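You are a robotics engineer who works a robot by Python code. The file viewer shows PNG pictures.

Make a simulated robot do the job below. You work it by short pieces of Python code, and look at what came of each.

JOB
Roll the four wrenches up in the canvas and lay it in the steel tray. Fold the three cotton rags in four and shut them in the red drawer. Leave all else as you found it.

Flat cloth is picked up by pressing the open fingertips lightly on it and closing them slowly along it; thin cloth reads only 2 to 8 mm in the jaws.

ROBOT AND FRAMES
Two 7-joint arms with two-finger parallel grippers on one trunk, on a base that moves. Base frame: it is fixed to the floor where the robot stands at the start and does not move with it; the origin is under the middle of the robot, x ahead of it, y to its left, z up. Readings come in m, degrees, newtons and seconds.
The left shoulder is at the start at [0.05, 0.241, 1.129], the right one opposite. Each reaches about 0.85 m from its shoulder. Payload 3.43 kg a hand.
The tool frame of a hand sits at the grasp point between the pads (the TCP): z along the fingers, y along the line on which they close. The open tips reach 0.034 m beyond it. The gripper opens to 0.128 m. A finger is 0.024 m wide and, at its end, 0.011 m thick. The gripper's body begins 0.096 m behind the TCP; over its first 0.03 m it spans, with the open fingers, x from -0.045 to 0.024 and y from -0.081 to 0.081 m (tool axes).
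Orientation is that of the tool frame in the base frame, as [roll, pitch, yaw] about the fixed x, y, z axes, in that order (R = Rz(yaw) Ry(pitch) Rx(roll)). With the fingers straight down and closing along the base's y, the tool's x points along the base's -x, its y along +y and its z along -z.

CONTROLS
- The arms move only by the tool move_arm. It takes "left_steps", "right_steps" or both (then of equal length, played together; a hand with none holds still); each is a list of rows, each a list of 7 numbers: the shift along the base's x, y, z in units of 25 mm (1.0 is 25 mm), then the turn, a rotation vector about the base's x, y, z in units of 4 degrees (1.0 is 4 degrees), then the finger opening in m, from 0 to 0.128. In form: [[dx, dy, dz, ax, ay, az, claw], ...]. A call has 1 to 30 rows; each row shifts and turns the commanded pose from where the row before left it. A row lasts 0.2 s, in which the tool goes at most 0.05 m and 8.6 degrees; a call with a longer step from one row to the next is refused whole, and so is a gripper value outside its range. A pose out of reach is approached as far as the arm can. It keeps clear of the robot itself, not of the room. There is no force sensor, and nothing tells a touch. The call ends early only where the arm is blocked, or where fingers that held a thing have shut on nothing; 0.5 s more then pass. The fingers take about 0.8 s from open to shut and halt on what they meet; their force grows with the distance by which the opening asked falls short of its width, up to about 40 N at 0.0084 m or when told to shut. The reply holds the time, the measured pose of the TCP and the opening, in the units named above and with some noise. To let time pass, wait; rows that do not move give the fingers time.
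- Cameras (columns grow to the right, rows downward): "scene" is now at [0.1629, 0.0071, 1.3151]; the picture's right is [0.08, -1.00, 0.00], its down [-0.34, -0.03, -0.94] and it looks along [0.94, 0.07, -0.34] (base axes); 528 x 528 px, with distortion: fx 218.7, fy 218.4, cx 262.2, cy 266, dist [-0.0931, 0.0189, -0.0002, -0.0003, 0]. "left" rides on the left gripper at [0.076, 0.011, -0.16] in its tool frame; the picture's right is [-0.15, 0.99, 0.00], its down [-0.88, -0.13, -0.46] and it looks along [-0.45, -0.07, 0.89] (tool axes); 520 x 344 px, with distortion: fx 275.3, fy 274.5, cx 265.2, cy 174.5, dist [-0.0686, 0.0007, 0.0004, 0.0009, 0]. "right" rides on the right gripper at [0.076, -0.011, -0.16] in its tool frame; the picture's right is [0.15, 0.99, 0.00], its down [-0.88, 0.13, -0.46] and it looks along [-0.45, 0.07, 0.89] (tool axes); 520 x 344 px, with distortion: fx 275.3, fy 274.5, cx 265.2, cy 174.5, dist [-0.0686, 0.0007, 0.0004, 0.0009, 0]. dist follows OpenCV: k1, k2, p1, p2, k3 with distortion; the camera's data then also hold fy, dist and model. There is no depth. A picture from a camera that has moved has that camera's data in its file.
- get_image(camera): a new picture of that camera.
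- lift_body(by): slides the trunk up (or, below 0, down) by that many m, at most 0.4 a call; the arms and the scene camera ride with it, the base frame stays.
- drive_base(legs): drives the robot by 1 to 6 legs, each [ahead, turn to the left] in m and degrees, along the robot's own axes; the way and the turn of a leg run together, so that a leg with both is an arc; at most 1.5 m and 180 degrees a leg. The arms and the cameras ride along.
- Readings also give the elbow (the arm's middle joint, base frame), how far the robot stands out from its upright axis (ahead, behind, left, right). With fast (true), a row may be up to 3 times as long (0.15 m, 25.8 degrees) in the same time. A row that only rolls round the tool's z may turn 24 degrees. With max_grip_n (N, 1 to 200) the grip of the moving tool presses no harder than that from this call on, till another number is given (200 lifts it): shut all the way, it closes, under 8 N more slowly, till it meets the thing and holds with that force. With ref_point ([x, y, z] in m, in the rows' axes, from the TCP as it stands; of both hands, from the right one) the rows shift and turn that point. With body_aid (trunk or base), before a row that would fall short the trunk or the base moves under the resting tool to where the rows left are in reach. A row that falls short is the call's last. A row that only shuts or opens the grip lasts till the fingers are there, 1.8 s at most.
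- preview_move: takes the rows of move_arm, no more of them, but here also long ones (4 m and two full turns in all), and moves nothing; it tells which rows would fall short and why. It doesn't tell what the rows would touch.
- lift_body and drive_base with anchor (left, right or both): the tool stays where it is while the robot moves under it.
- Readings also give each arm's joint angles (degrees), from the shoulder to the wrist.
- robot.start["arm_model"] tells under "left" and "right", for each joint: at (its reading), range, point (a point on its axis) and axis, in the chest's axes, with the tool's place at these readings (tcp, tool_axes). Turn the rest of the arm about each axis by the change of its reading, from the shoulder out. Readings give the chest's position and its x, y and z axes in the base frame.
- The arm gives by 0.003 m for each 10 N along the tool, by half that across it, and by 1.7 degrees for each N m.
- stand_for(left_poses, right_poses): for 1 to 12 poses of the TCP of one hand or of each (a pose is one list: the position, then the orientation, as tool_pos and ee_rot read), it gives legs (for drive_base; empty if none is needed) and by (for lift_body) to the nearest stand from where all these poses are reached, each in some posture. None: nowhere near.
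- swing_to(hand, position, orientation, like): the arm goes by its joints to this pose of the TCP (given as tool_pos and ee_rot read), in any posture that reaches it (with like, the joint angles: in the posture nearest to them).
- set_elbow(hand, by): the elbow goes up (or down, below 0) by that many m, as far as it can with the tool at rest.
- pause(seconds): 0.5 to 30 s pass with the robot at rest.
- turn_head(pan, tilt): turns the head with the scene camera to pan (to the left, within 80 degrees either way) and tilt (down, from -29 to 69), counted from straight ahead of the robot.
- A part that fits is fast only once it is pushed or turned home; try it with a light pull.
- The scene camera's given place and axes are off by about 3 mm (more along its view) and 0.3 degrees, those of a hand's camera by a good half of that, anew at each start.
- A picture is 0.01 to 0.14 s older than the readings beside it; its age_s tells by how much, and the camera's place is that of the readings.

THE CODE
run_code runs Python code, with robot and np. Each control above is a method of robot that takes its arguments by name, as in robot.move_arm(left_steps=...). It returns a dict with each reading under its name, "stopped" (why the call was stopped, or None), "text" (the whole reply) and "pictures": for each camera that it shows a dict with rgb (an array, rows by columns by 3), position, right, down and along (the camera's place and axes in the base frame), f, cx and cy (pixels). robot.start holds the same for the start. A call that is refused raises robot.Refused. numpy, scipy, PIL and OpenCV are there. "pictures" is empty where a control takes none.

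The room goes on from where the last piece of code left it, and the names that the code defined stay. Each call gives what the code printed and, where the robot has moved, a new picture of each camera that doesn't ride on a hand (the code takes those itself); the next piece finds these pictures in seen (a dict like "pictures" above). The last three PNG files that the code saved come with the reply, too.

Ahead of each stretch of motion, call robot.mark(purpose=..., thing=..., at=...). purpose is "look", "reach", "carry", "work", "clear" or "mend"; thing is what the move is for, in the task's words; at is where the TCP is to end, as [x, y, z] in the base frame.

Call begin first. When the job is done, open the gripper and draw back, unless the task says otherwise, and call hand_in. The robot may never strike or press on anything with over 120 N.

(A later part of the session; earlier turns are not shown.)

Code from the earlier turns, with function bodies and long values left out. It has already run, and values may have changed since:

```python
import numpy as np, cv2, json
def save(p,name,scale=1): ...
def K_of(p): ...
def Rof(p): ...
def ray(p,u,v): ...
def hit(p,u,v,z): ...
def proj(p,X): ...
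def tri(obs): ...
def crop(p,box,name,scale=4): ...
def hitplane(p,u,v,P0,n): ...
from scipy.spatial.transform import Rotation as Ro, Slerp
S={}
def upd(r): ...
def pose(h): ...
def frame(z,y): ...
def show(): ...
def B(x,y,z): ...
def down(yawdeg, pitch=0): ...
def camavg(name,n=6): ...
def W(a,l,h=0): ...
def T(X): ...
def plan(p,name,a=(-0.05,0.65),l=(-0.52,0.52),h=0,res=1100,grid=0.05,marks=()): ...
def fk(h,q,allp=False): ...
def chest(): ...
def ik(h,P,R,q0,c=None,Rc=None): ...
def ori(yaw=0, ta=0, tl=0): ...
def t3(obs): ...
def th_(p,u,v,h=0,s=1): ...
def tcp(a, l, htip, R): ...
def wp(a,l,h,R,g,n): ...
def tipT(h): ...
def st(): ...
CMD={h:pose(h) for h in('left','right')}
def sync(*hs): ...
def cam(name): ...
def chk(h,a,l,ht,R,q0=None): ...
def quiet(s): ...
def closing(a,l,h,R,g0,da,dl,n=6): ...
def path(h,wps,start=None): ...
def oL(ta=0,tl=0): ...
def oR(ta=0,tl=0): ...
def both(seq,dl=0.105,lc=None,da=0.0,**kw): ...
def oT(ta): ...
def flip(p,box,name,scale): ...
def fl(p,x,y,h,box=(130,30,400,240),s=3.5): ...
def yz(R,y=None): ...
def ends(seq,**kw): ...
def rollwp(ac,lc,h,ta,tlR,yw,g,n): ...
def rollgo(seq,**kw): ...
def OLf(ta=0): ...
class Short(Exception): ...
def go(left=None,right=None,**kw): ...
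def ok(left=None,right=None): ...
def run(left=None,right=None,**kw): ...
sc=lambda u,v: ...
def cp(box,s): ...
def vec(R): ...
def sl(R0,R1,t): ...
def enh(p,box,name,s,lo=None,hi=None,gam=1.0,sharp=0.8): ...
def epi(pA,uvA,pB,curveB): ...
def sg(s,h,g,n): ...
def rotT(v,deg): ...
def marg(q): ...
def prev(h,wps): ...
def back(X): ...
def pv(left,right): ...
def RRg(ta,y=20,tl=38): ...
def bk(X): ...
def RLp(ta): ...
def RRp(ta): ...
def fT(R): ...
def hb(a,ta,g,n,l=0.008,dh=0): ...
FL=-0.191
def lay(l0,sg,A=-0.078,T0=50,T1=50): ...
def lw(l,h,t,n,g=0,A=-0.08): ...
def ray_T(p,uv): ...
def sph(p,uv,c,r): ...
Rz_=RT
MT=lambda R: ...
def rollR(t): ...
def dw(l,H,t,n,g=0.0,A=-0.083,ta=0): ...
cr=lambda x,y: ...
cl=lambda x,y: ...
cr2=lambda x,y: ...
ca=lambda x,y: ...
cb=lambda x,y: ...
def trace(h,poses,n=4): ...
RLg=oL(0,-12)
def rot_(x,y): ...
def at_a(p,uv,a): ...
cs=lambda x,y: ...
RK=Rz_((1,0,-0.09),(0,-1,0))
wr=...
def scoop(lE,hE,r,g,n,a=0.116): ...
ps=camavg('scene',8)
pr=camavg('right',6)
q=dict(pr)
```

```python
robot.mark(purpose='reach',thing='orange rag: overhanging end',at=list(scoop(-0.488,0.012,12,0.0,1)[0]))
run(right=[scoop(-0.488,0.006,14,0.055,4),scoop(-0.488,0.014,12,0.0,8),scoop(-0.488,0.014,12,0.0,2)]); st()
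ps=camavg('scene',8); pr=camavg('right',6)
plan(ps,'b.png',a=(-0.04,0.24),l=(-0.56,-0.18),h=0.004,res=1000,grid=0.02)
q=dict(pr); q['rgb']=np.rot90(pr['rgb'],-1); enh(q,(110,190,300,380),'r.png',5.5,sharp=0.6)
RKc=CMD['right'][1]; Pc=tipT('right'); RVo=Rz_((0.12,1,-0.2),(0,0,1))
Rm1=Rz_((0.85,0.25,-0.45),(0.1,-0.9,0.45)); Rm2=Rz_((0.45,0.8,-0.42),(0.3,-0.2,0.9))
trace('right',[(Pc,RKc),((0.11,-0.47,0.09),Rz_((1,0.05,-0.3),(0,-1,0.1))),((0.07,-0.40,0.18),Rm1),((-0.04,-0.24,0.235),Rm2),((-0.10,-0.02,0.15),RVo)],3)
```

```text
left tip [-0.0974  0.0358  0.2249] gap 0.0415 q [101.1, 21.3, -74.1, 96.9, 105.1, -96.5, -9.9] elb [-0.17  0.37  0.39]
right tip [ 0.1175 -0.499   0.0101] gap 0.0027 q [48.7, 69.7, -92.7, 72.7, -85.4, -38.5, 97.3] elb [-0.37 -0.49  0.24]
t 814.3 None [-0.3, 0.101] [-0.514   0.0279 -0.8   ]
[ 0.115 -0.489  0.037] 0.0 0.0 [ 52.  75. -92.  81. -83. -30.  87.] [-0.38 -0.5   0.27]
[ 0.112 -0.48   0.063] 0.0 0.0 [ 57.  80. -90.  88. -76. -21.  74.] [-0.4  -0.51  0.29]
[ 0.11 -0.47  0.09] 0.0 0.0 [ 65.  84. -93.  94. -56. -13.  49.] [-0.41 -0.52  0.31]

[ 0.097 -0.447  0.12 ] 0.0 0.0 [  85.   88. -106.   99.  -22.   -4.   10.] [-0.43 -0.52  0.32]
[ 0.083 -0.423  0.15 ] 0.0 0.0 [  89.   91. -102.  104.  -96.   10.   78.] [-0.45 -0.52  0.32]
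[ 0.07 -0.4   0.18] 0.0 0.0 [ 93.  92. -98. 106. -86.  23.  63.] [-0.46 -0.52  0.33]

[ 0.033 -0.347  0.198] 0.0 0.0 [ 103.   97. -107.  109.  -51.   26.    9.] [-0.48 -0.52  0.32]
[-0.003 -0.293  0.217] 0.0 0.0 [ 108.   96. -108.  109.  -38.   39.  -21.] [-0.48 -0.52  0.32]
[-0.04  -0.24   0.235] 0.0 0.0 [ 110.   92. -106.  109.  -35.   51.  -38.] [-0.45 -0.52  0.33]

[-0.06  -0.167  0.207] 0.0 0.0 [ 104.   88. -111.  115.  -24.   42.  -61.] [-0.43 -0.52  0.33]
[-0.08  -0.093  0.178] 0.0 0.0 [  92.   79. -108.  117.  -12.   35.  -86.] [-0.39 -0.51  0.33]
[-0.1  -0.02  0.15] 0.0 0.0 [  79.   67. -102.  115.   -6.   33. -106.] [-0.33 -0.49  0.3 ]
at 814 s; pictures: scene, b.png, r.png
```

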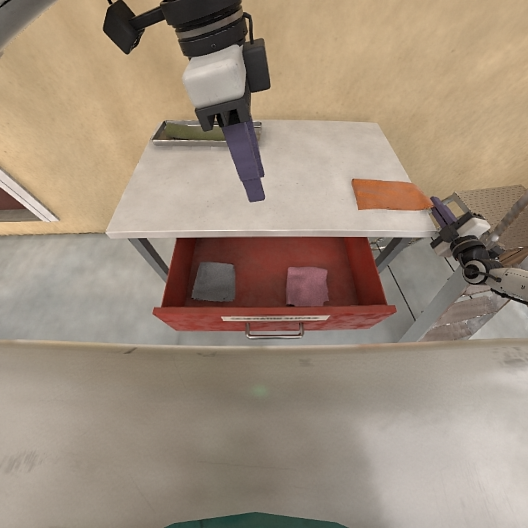

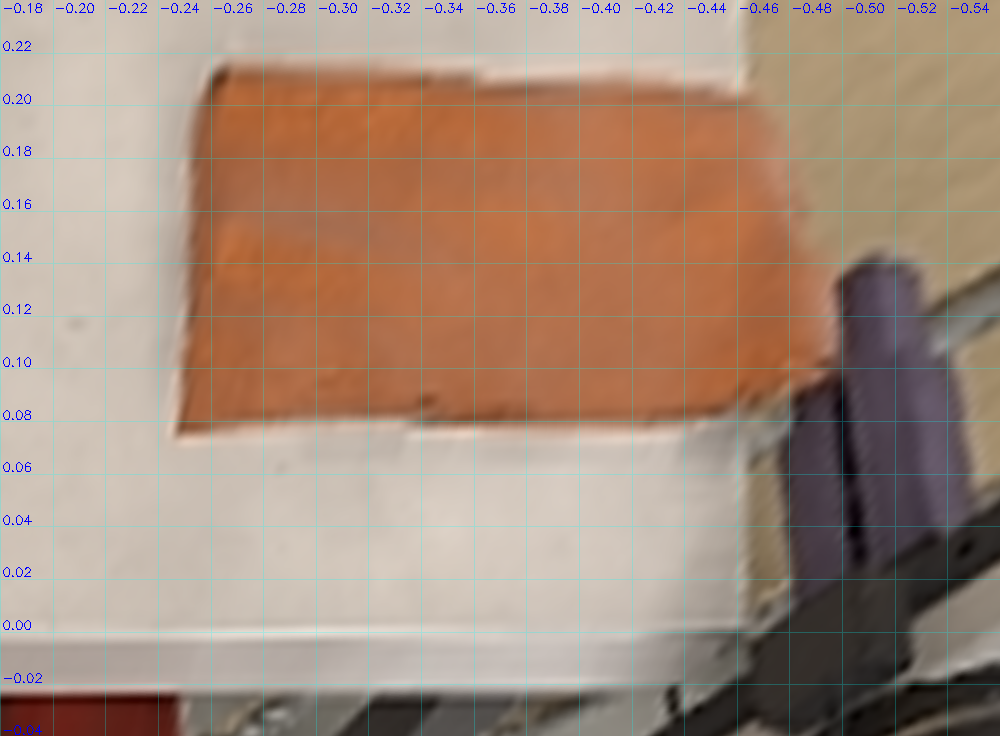

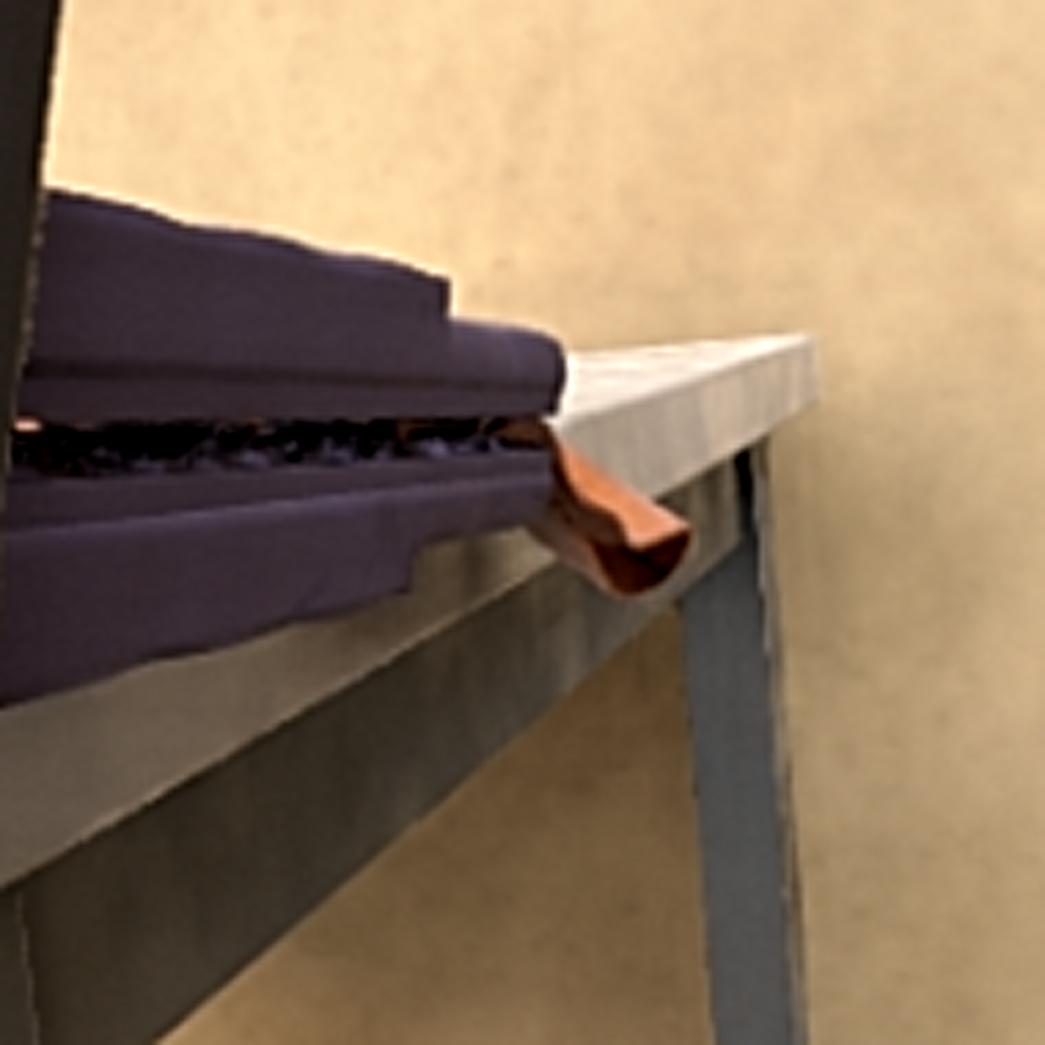

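```python
def hz(yaw,pitch,roll):
    # fingers at this heading (left of ahead) and pitch (down +); roll 0: camera right, 90: camera on top
    y,p,r=np.radians([yaw,pitch,roll]); z=np.array([np.cos(y)*np.cos(p),np.sin(y)*np.cos(p),-np.sin(p)])
    rt=np.array([np.sin(y),-np.cos(y),0]); up=np.cross(rt,z)
    return Rz_(z,np.cos(r)*rt+np.sin(r)*up)
print(np.degrees((hz(0,5.14,-12)*RKc.inv()).magnitude()))
K=[(Pc,RKc),((0.112,-0.485,0.085),hz(3,-2,15)),((0.085,-0.41,0.175),hz(18,-10,50)),((-0.02,-0.25,0.235),hz(48,-12,82)),((-0.075,-0.12,0.20),hz(62,-5,90)),((-0.09,-0.02,0.145),hz(70,3,90))]
trace('right',K,2)
wr=[wp(*K[1][0],K[1][1],0.0,5),wp(*K[2][0],K[2][1],0.0,6),wp(*K[3][0],K[3][1],0.0,8),wp(*K[4][0],K[4][1],0.0,5),wp(*K[5][0],K[5][1],0.0,6)]
print(prev('right',wr))
```

```text
0.04699596531471509
[ 0.115 -0.492  0.048] 0.0 0.0 [ 50.  73. -92.  77. -86. -41.  83.] [-0.38 -0.5   0.26]
[ 0.112 -0.485  0.085] 0.0 0.0 [ 51.  76. -91.  81. -89. -42.  71.] [-0.39 -0.51  0.27]

[ 0.098 -0.448  0.13 ] 0.0 0.0 [ 53.  79. -91.  87. -97. -45.  59.] [-0.4  -0.51  0.28]
[ 0.085 -0.41   0.175] 0.0 0.0 [  55.   83.  -89.   92. -107.  -44.   50.] [-0.42 -0.52  0.3 ]

[ 0.032 -0.33   0.205] 0.0 0.0 [  56.   88.  -90.  100. -122.  -49.   44.] [-0.43 -0.52  0.31]
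[-0.02  -0.25   0.235] 0.0 0.0 [  58.   91.  -87.  109. -137.  -48.   41.] [-0.45 -0.52  0.32]

[-0.048 -0.185  0.218] 0.0 0.0 [  57.   89.  -87.  115. -143.  -43.   38.] [-0.44 -0.52  0.32]
[-0.075 -0.12   0.2  ] 0.0 0.0 [  58.   85.  -88.  121. -149.  -36.   36.] [-0.42 -0.52  0.3 ]

[-0.082 -0.07   0.172] 0.0 0.0 [  59.   78.  -90.  122. -153.  -29.   37.] [-0.39 -0.51  0.29]
[-0.09  -0.02   0.145] 0.0 0.0 [  61.   70.  -93.  122. -156.  -22.   38.] [-0.35 -0.49  0.27]

ok
at 814 s; pictures: scene
```

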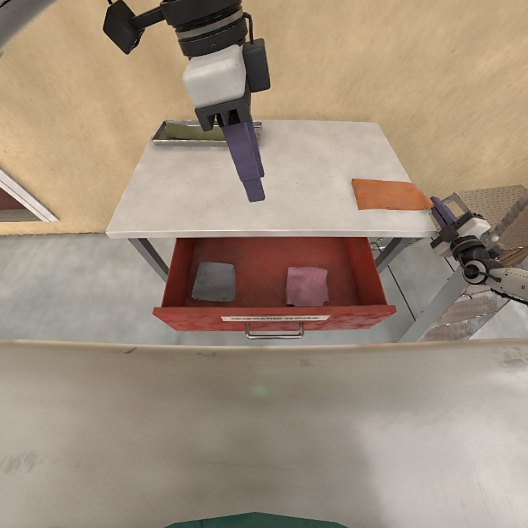

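```python
RVo=hz(63,2,90); PVo=np.array([-0.08,-0.04,0.15])
RLo=Ro.from_euler('z',-27,degrees=True)*oL(0,-6)
wr=[wp(0.112,-0.487,0.085,hz(3,-2,15),0.0,5),wp(0.085,-0.42,0.185,hz(16,-10,50),0.0,6),wp(-0.02,-0.26,0.24,hz(45,-12,82),0.0,8),wp(-0.07,-0.12,0.205,hz(57,-6,90),0.0,6),wp(*PVo,RVo,0.0,5)]
wl=[wp(-0.0975,0.036,0.225,RLg,0.042,14),wp(-0.068,-0.008,0.235,RLo,0.045,12)]
robot.mark(purpose='carry',thing='orange rag: hang it from its end over the drawer',at=list(tcp(*PVo,RVo)))
run(left=wl,right=wr); st()
import time; time.sleep(1.5)
ps=camavg('scene',10); pr=camavg('right',4); pl=camavg('left',8)
uv=np.ravel(proj(ps,W(-0.07,-0.02,0.04))); u,v=int(uv[0]),int(uv[1])
enh(ps,(u-65,v-70,u+65,v+60),'s.png',8,sharp=0.6)
save(pr,'r.png',2); q=dict(pl); q['rgb']=pl['rgb'][::-1,::-1]; save(q,'l.png',2.2); print(u,v)
```

```text
left tip [-0.0678 -0.009   0.236 ] gap 0.0445 q [103.1, 5.1, -74.9, 74.5, 102.8, -104.6, -43.1] elb [-0.16  0.28  0.4 ]
right tip [-0.0778 -0.0401  0.1495] gap 0.0027 q [57.2, 73.4, -90.2, 124.7, -138.3, -18.9, 20.1] elb [-0.37 -0.5   0.27]
t 821.6 None [-0.3, 0.101] [-0.514   0.0279 -0.8   ]
283 242
at 824 s; pictures: scene, s.png, r.png, l.png
```

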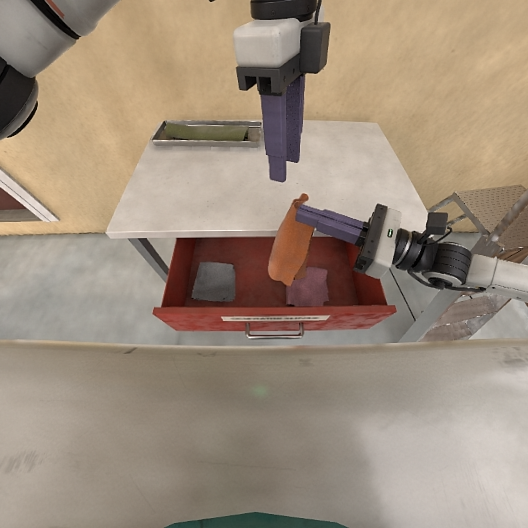

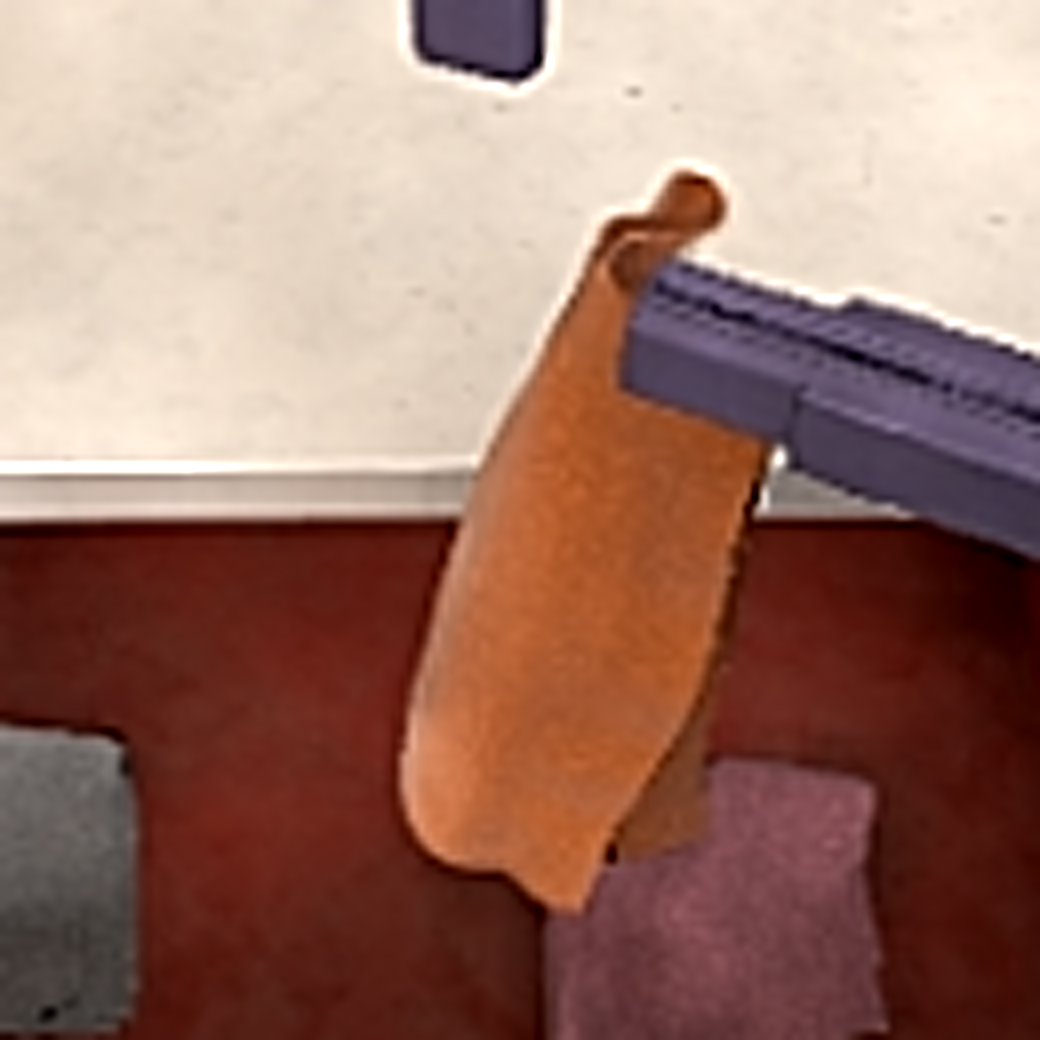

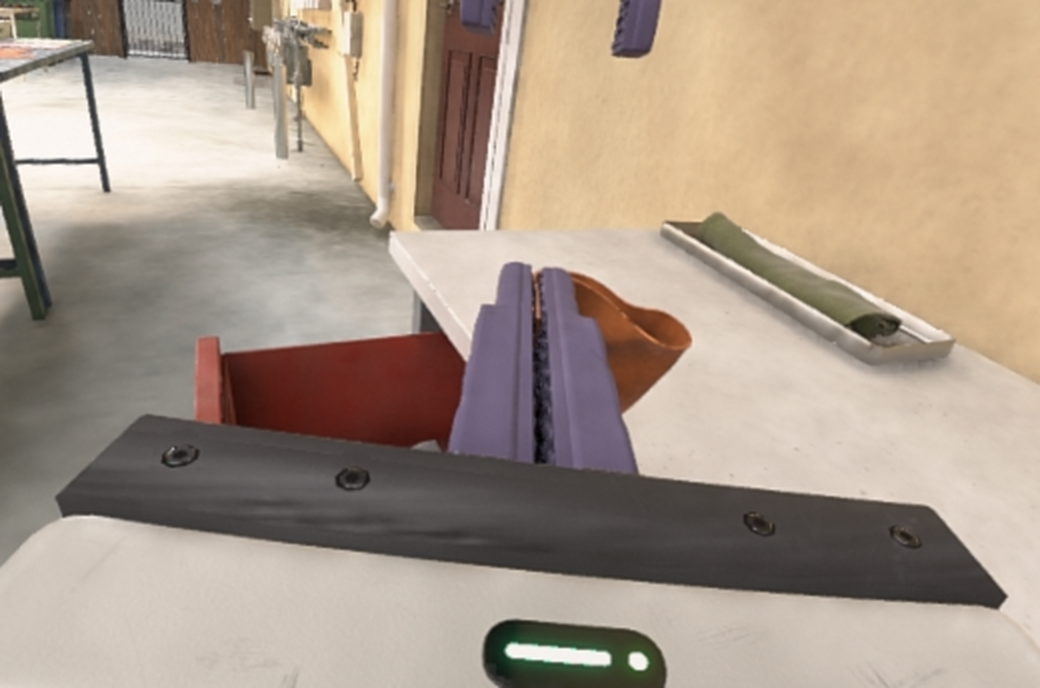

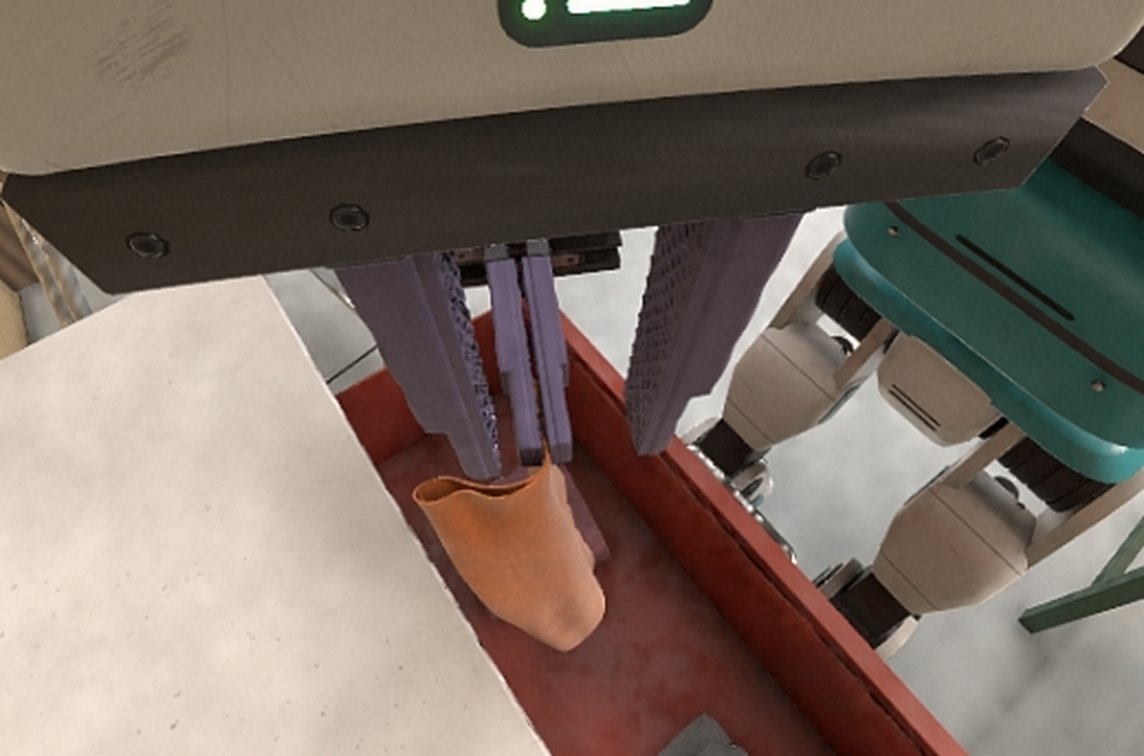

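```python
pl=camavg('left',10); pr=camavg('right',10); q=dict(pl); q['rgb']=pl['rgb'][::-1,::-1]
enh(q,(175,185,290,305),'l.png',8,lo=30,hi=220,sharp=0.6)
enh(pr,(245,115,360,215),'r.png',8,lo=20,hi=220,sharp=0.6)
```

```text
at 824 s; pictures: l.png, r.png
```

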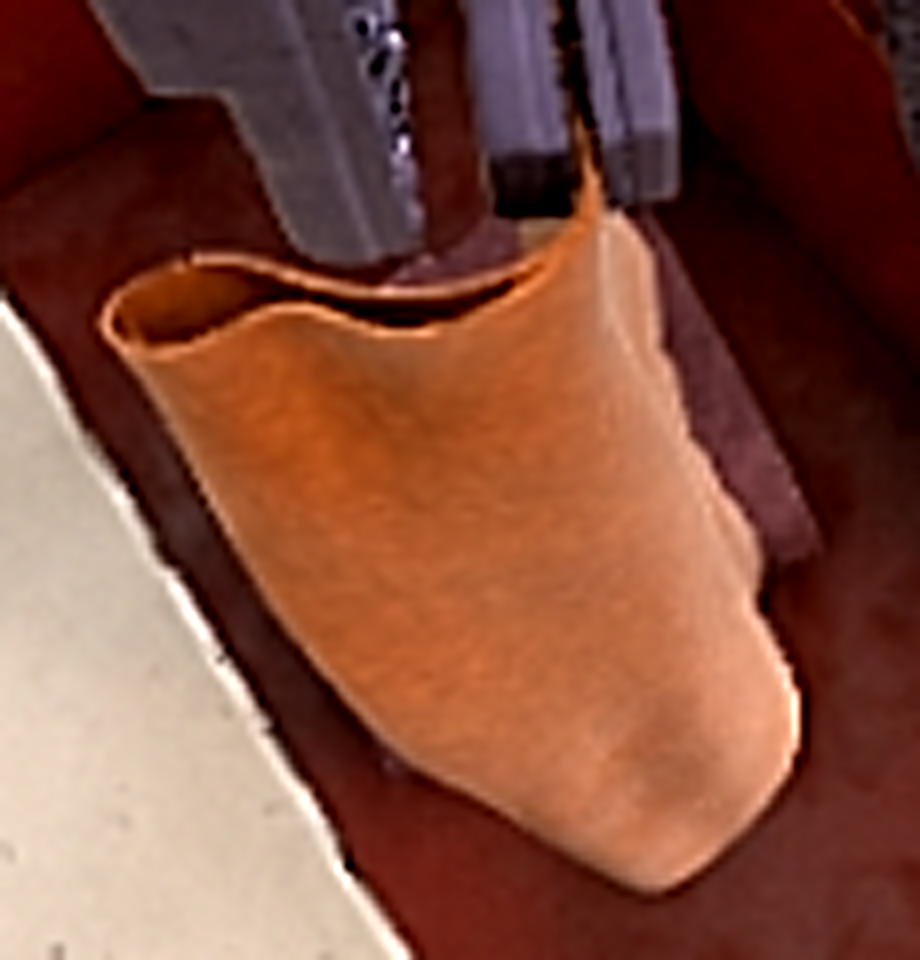

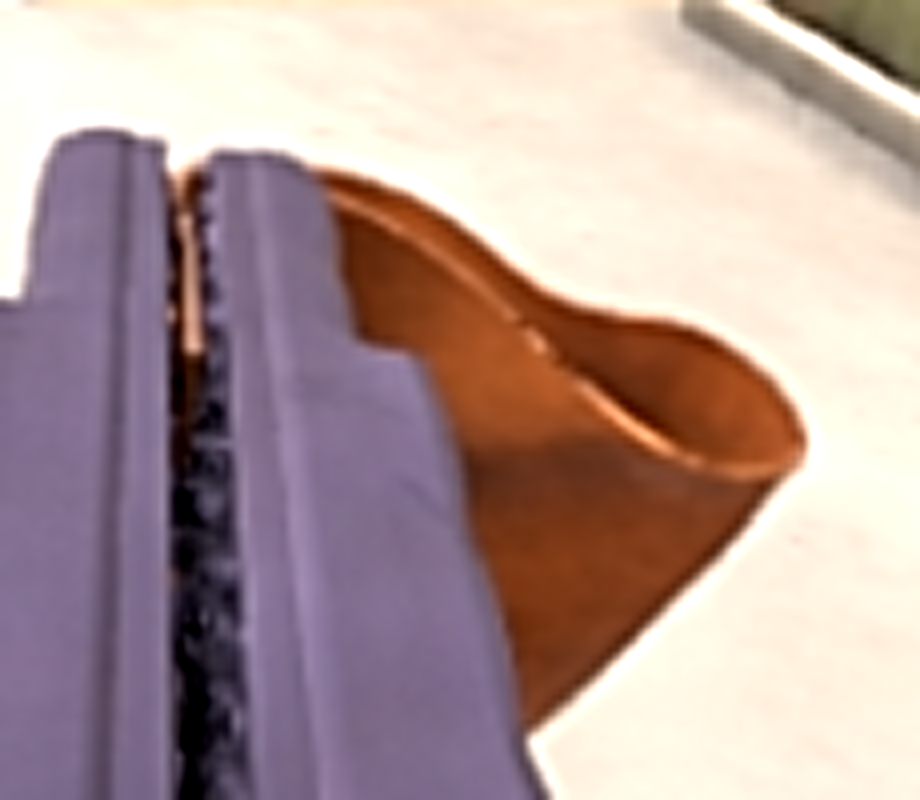

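```python
cl=lambda x,y:(519-(175+x/8-0.44),343-(185+y/8-0.44)); cr=lambda x,y:(245+x/8-0.44,115+y/8-0.44)
outerR=[cr(*p) for p in [(185,180),(260,165),(330,172),(430,208),(540,288),(600,310),(680,322),(760,370),(803,440)]]
innerR=[cr(*p) for p in [(185,200),(260,185),(335,198),(430,248),(530,335),(620,415),(720,470),(780,468),(803,440)]]
Pr=tipT('right'); f_=np.array([np.cos(np.radians(63)),np.sin(np.radians(63)),0]); w_=np.array([f_[1],-f_[0],0])
for nm,pts,cur in (('outer',[(585,215),(540,275),(480,320),(400,338),(300,308),(200,345),(105,320)],outerR),('inner',[(530,260),(470,285),(400,293),(300,275),(210,260),(105,320)],innerR)):
    for p in pts:
        X,e=epi(pl,cl(*p),pr,cur); print(nm,X,'far %.3f fwd %.3f'%((X-Pr)@w_,(X-Pr)@f_),round(e,4))
```

```text
outer [-0.0745 -0.0337  0.1561] far 0.000 fwd 0.007 0.0011
outer [-0.0663 -0.03    0.1549] far 0.006 fwd 0.014 0.0
outer [-0.0566 -0.0296  0.1544] far 0.014 fwd 0.019 0.0
outer [-0.0471 -0.0343  0.1526] far 0.025 fwd 0.019 0.0001
outer [-0.039  -0.047   0.1486] far 0.038 fwd 0.012 0.0001
outer [-0.0259 -0.0514  0.1459] far 0.051 fwd 0.014 0.0
outer [-0.0172 -0.0643  0.1407] far 0.065 fwd 0.006 0.0
inner [-0.0666 -0.0328  0.1541] far 0.007 fwd 0.012 0.0001
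inner [-0.0582 -0.0346  0.1539] far 0.015 fwd 0.014 0.0001
inner [-0.0506 -0.0399  0.1515] far 0.024 fwd 0.013 0.0
inner [-0.0418 -0.0524  0.1454] far 0.038 fwd 0.005 0.0
inner [-0.0332 -0.0642  0.1397] far 0.051 fwd -0.001 0.0001
inner [-0.0172 -0.0663  0.1367] far 0.066 fwd 0.004 0.0
at 824 s; pictures: none, as the robot has not moved
```

```python
def ow(far,fwd,h,hd,g,n):
    X=Pr+far*w_+fwd*f_; return wp(X[0],X[1],h,ori(hd,0,0),g,n)
robot.mark(purpose='reach',thing='orange rag: middle of its end',at=list(ow(0.005,0.0205,0.126,48,0,1)[0]))
wl=[ow(0.028,0.011,0.185,-15,0.044,13),ow(0.028,0.011,0.128,-15,0.044,5),ow(0.018,0.021,0.127,17,0.028,5),ow(0.005,0.021,0.126,48,0.016,5)]
run(left=wl); st()
ps=camavg('scene',6); pr=camavg('right',4); pl=camavg('left',4)
enh(ps,(u-65,v-70,u+65,v+60),'s.png',8,sharp=0.6)
enh(pr,(190,60,380,220),'r.png',5,sharp=0.5); q=dict(pl); q['rgb']=pl['rgb'][::-1,::-1]; save(q,'l.png',2.2)
```

```text
left tip [-0.0639 -0.0246  0.1271] gap 0.0154 q [102.8, 1.8, -93.9, 77.5, 103.6, -89.3, 123.6] elb [-0.16  0.26  0.4 ]
right tip [-0.0778 -0.0399  0.1492] gap 0.0027 q [57.3, 73.4, -90.2, 124.8, -138.3, -18.9, 20.1] elb [-0.37 -0.5   0.27]
t 830.0 None [-0.3, 0.101] [-0.514   0.0279 -0.8   ]
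at 833 s; pictures: scene, s.png, r.png, l.png
```

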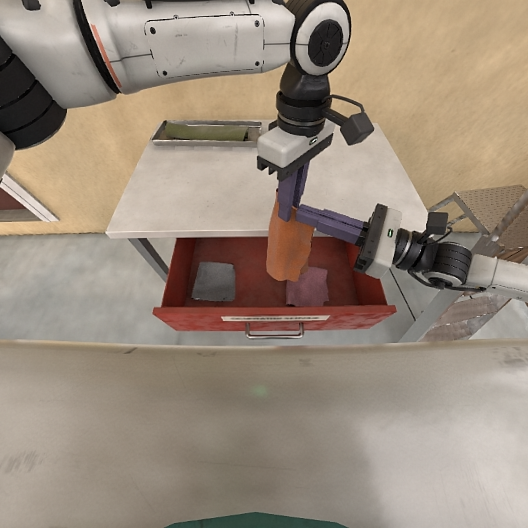

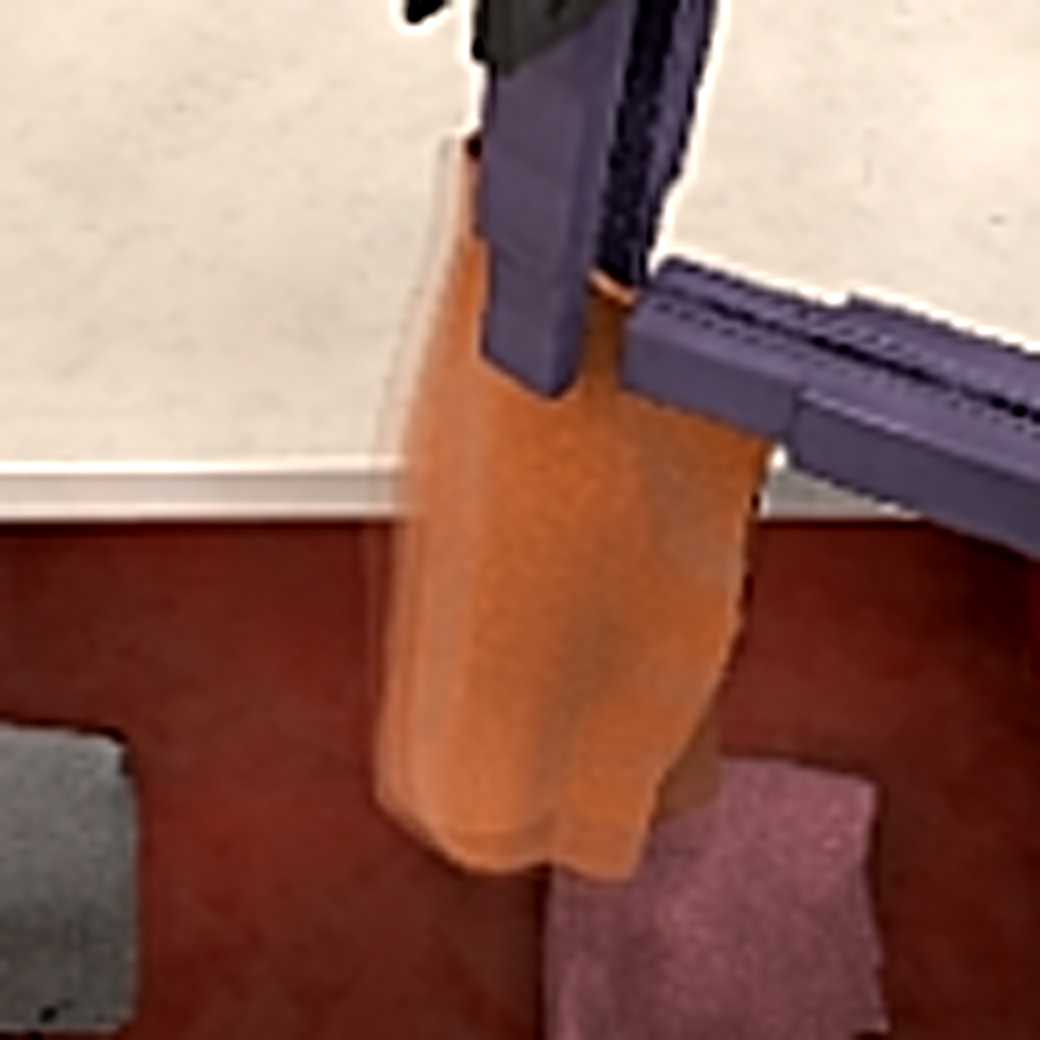

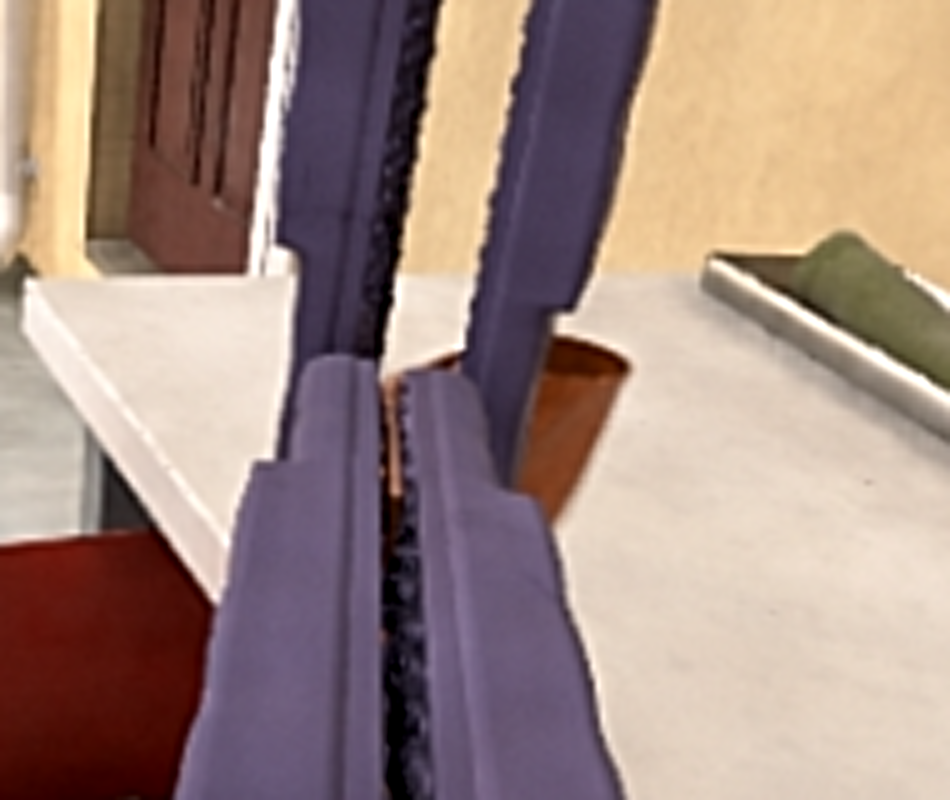

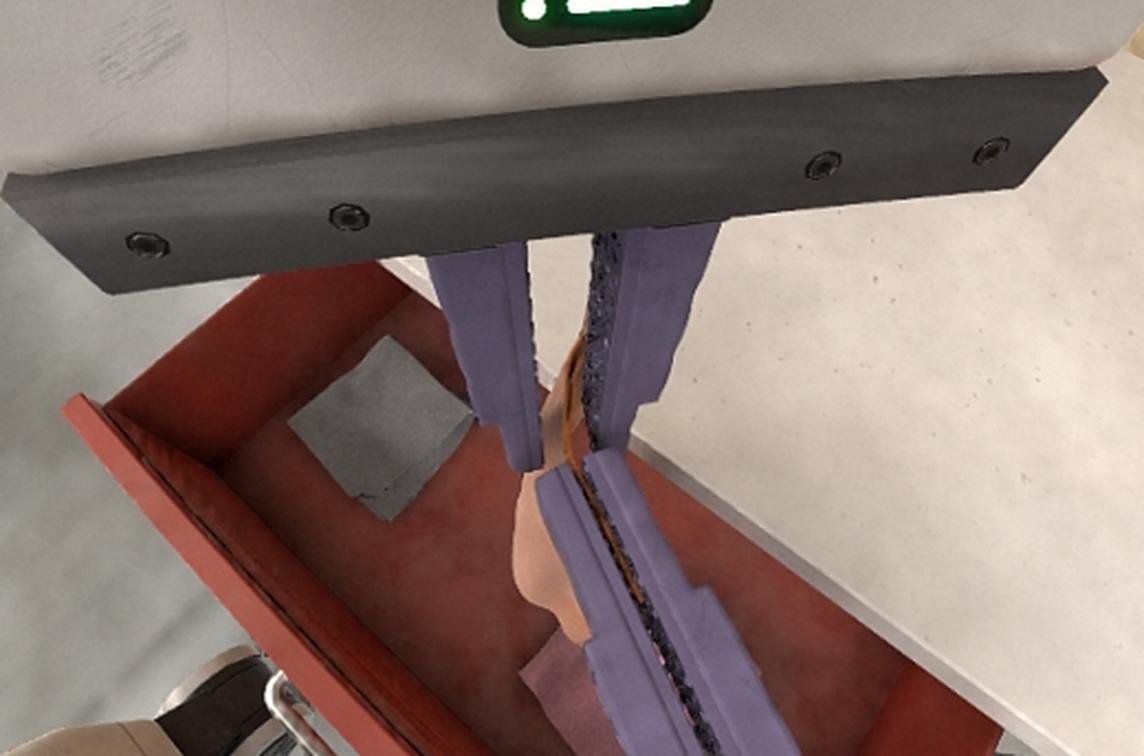

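```python
run(left=[ow(0.005,0.021,0.126,50,0.0,3),ow(0.005,0.021,0.126,50,0.0,2)]); st()
assert 0.0018<S['left_finger_gap']<0.006
PLo=tipT('left'); RLc=ori(50,0,0)
robot.mark(purpose='carry',thing='orange rag to the drawer',at=list(tcp(-0.084,0.09,0.085,ori(0,0,0))))
wr=[wp(*PVo,RVo,0.025,3),wp(*(PVo-0.06*fT(RVo)),RVo,0.03,4),wp(-0.12,-0.20,0.15,hz(52,-4,90),0.03,6)]
wl=[ow(0.005,0.021,0.126,50,0.0,7),wp(-0.078,0.04,0.108,ori(22,0,0),0.0,7),wp(-0.083,0.095,0.085,ori(0,2,0),0.0,7),wp(-0.083,0.095,0.085,ori(0,2,0),0.0,3)]
run(left=wl,right=wr); st(); time.sleep(2)
ps=camavg('scene',8); pr=camavg('right',4); pl=camavg('left',4)
enh(ps,(170,200,300,320),'s.png',8,lo=30,hi=200,sharp=0.7)
save(pr,'r.png',2); q=dict(pl); q['rgb']=pl['rgb'][::-1,::-1]; save(q,'l.png',2.2)
```

```text
left tip [-0.0651 -0.0242  0.1268] gap 0.0029 q [102.8, 1.8, -94.0, 77.6, 103.8, -89.4, 125.6] elb [-0.16  0.26  0.4 ]
right tip [-0.0769 -0.0408  0.1493] gap 0.0027 q [56.8, 73.4, -89.8, 124.9, -137.6, -18.7, 19.3] elb [-0.37 -0.5   0.27]
t 833.9 None [-0.3, 0.101] [-0.514   0.0279 -0.8   ]
left tip [-0.0837  0.0943  0.0856] gap 0.0027 q [98.3, 24.6, -94.9, 103.2, 95.3, -86.7, 78.6] elb [-0.17  0.38  0.37]
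right tip [-0.118  -0.1997  0.1496] gap 0.0304 q [51.6, 96.4, -99.1, 121.5, -139.0, -48.1, 17.3] elb [-0.48 -0.52  0.34]
t 840.1 None [-0.3, 0.101] [-0.514   0.0279 -0.8   ]
at 842 s; pictures: scene, s.png, r.png, l.png
```

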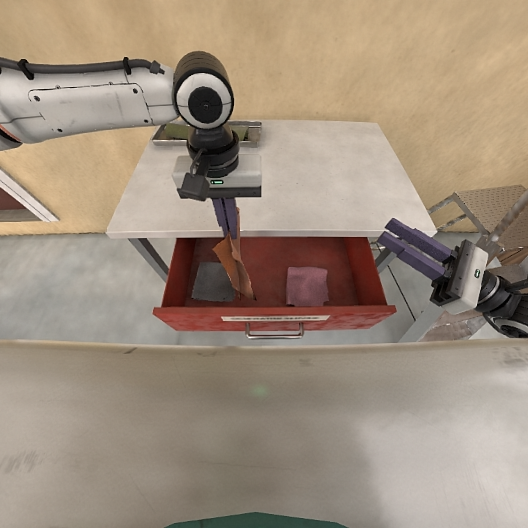

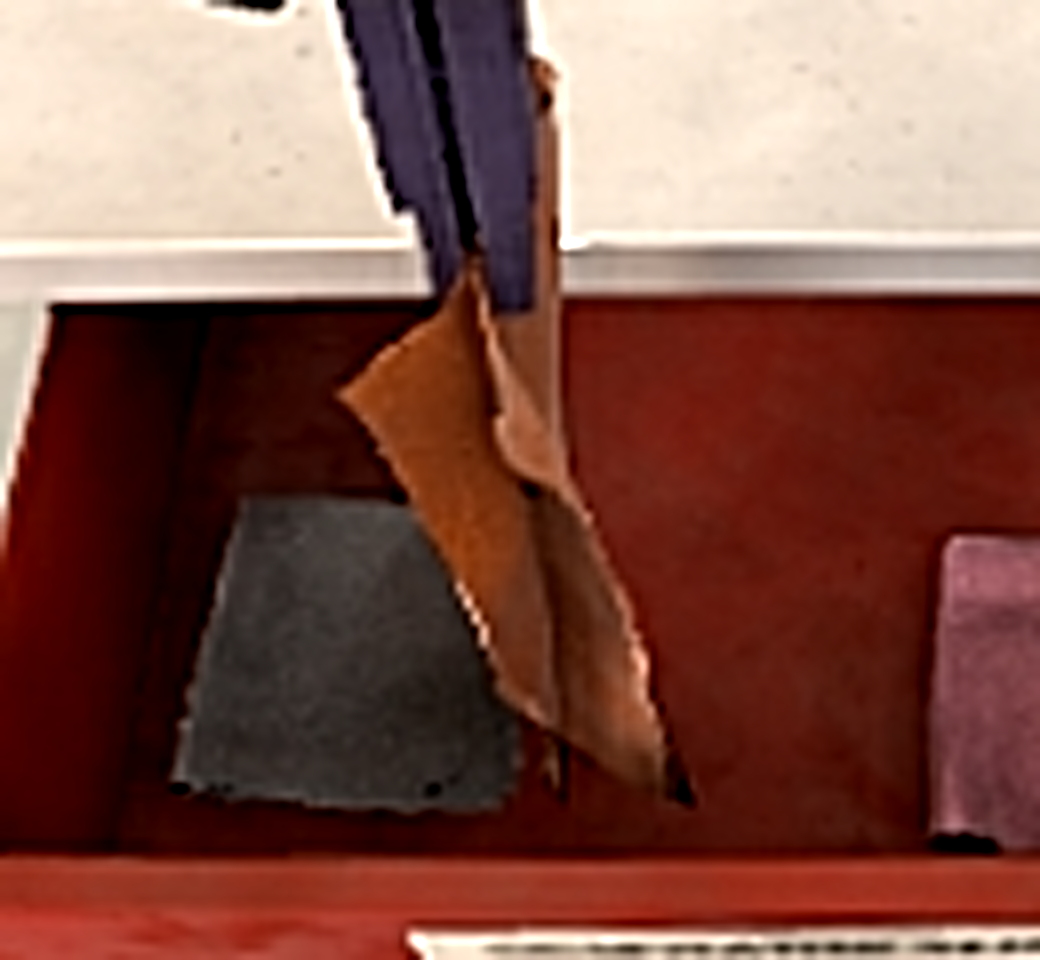

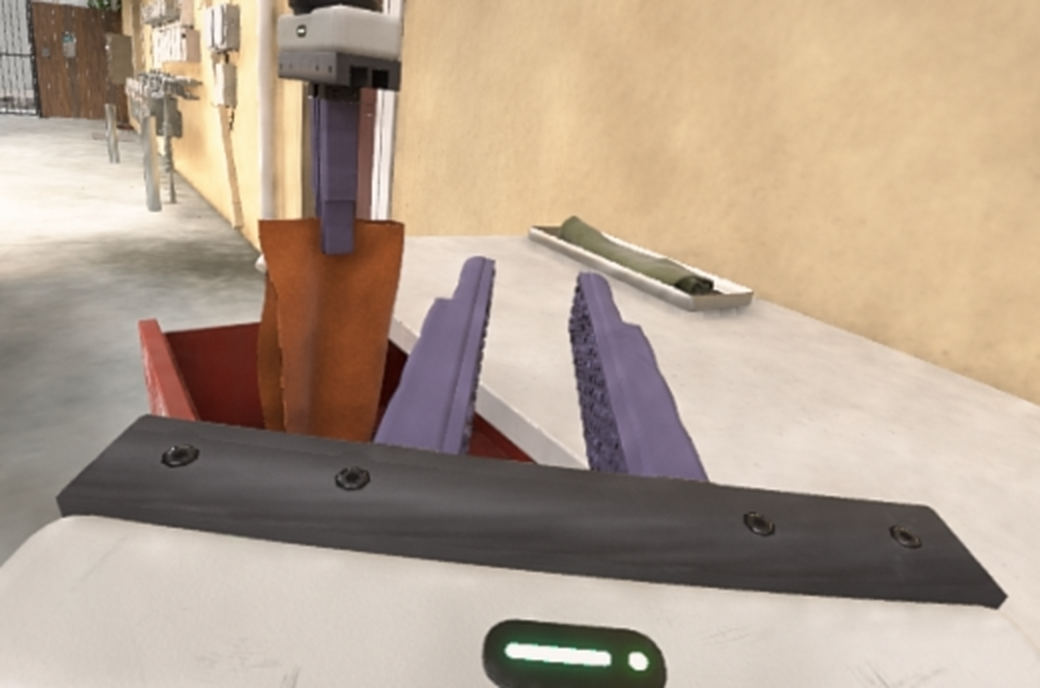

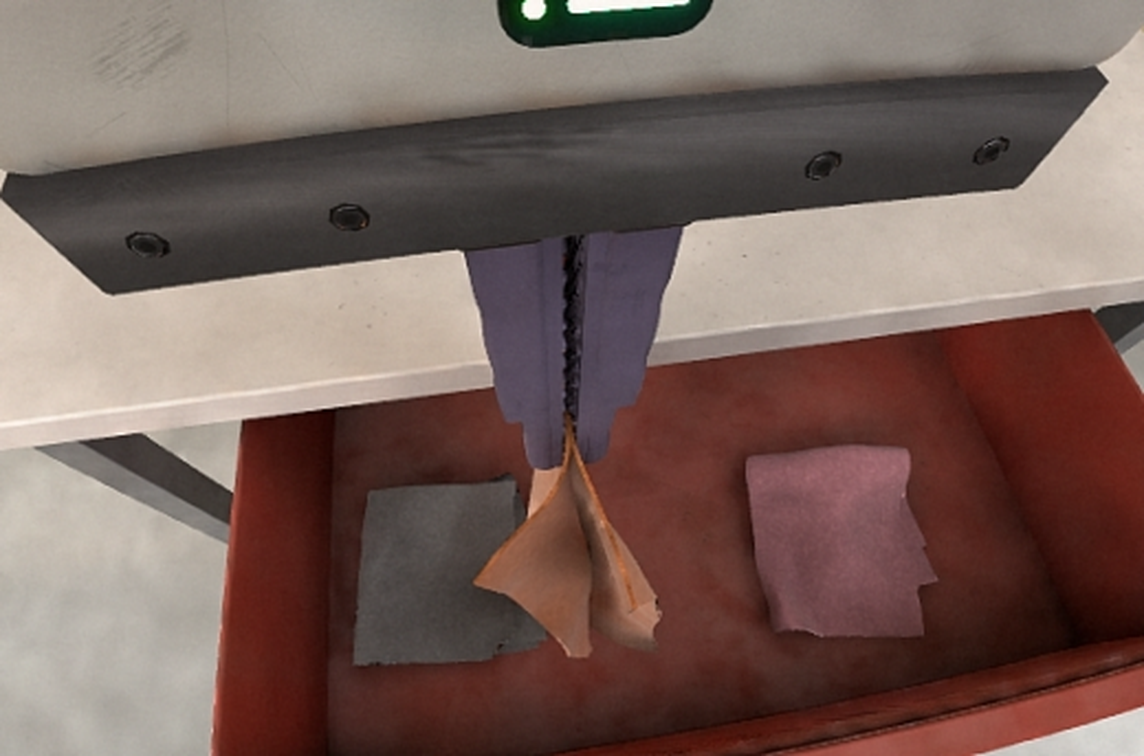

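```python
cs=lambda x,y:(170+x/8-0.44,200+y/8-0.44); cl=lambda x,y:(519-(x/2.2-0.27),343-(y/2.2-0.27)); cr2=lambda x,y:(x/2-0.25,y/2-0.25)
print('top left wing',t3([(ps,*cs(340,395)),(pl,*cl(474,583))]))
print('top right wing',t3([(ps,*cs(500,430)),(pl,*cl(632,610))]), t3([(pr,*cr2(260,222)),(pl,*cl(632,610))]))
print('nose top',t3([(pr,*cr2(403,224)),(ps,*cs(545,62))]))
print('bottom L',t3([(ps,*cs(560,800)),(pl,*cl(580,657))]),'bottom R',t3([(ps,*cs(693,803)),(pl,*cl(655,648))]))
w=[dw(0.108,0.255,5,2,A=-0.083,ta=2),dw(0.098,0.236,9,2,A=-0.083,ta=2),dw(0.066,0.216,10,4,A=-0.083,ta=2),dw(0.048,0.203,9,2,A=-0.083,ta=2),dw(-0.008,0.142,2,7,A=-0.083,ta=2),dw(-0.026,0.116,-7,3,ta=1)]
print(prev('left',w))
```

```text
top left wing (array([-0.1369,  0.1245,  0.1125]), array([0.0018, 0.0018]))
top right wing (array([-0.1502,  0.0849,  0.1178]), array([0.0016, 0.0016])) (array([-0.1462,  0.0823,  0.1139]), array([0.003, 0.003]))
nose top (array([-0.026 ,  0.0833,  0.1111]), array([0.0004, 0.0004]))
bottom L (array([-0.1472,  0.0921, -0.1248]), array([0.0024, 0.0024])) bottom R (array([-0.1489,  0.0455, -0.1234]), array([0.0019, 0.0019]))
ok
at 842 s; pictures: scene
```

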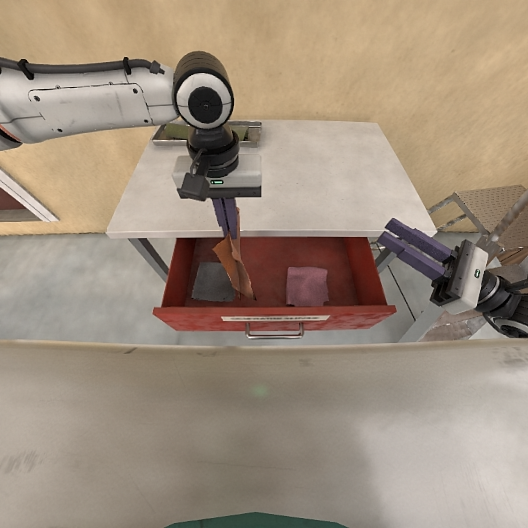

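```python
robot.mark(purpose='work',thing='orange rag: second fold, on the drawer floor',at=list(tcp(-0.08,0.068,FL+0.022,ori(0,0,-38))))
w=[dw(0.163,0.274,3,5,A=-0.083,ta=2),dw(0.135,0.234,8,5,A=-0.083,ta=2),dw(0.085,0.214,10,5,A=-0.083,ta=2),dw(0.05,0.194,9,4,A=-0.083,ta=2),dw(-0.008,0.142,2,7,A=-0.083,ta=2),dw(-0.025,0.116,-7,3,ta=1)]
run(left=w); st()
ps=camavg('scene',10); pl=camavg('left',6)
plan(ps,'s.png',a=(-0.20,0.04),l=(-0.10,0.28),h=FL+0.003,res=1000,grid=0.02)
plan(pl,'a.png',a=(-0.20,0.04),l=(-0.10,0.28),h=FL+0.003,res=1000,grid=0.02)
q=dict(pl); q['rgb']=pl['rgb'][::-1,::-1]; save(q,'l.png',2.2)
```

```text
left tip [-0.0832 -0.0263 -0.0737] gap 0.0027 q [79.9, 6.7, -102.2, 84.8, 81.0, -69.2, 80.4] elb [-0.16  0.29  0.27]
right tip [-0.118  -0.1997  0.1497] gap 0.0304 q [51.6, 96.4, -99.1, 121.5, -139.1, -48.1, 17.3] elb [-0.48 -0.52  0.34]
t 848.1 None [-0.3, 0.101] [-0.514   0.0279 -0.8   ]
at 848 s; pictures: scene, s.png, a.png, l.png
```

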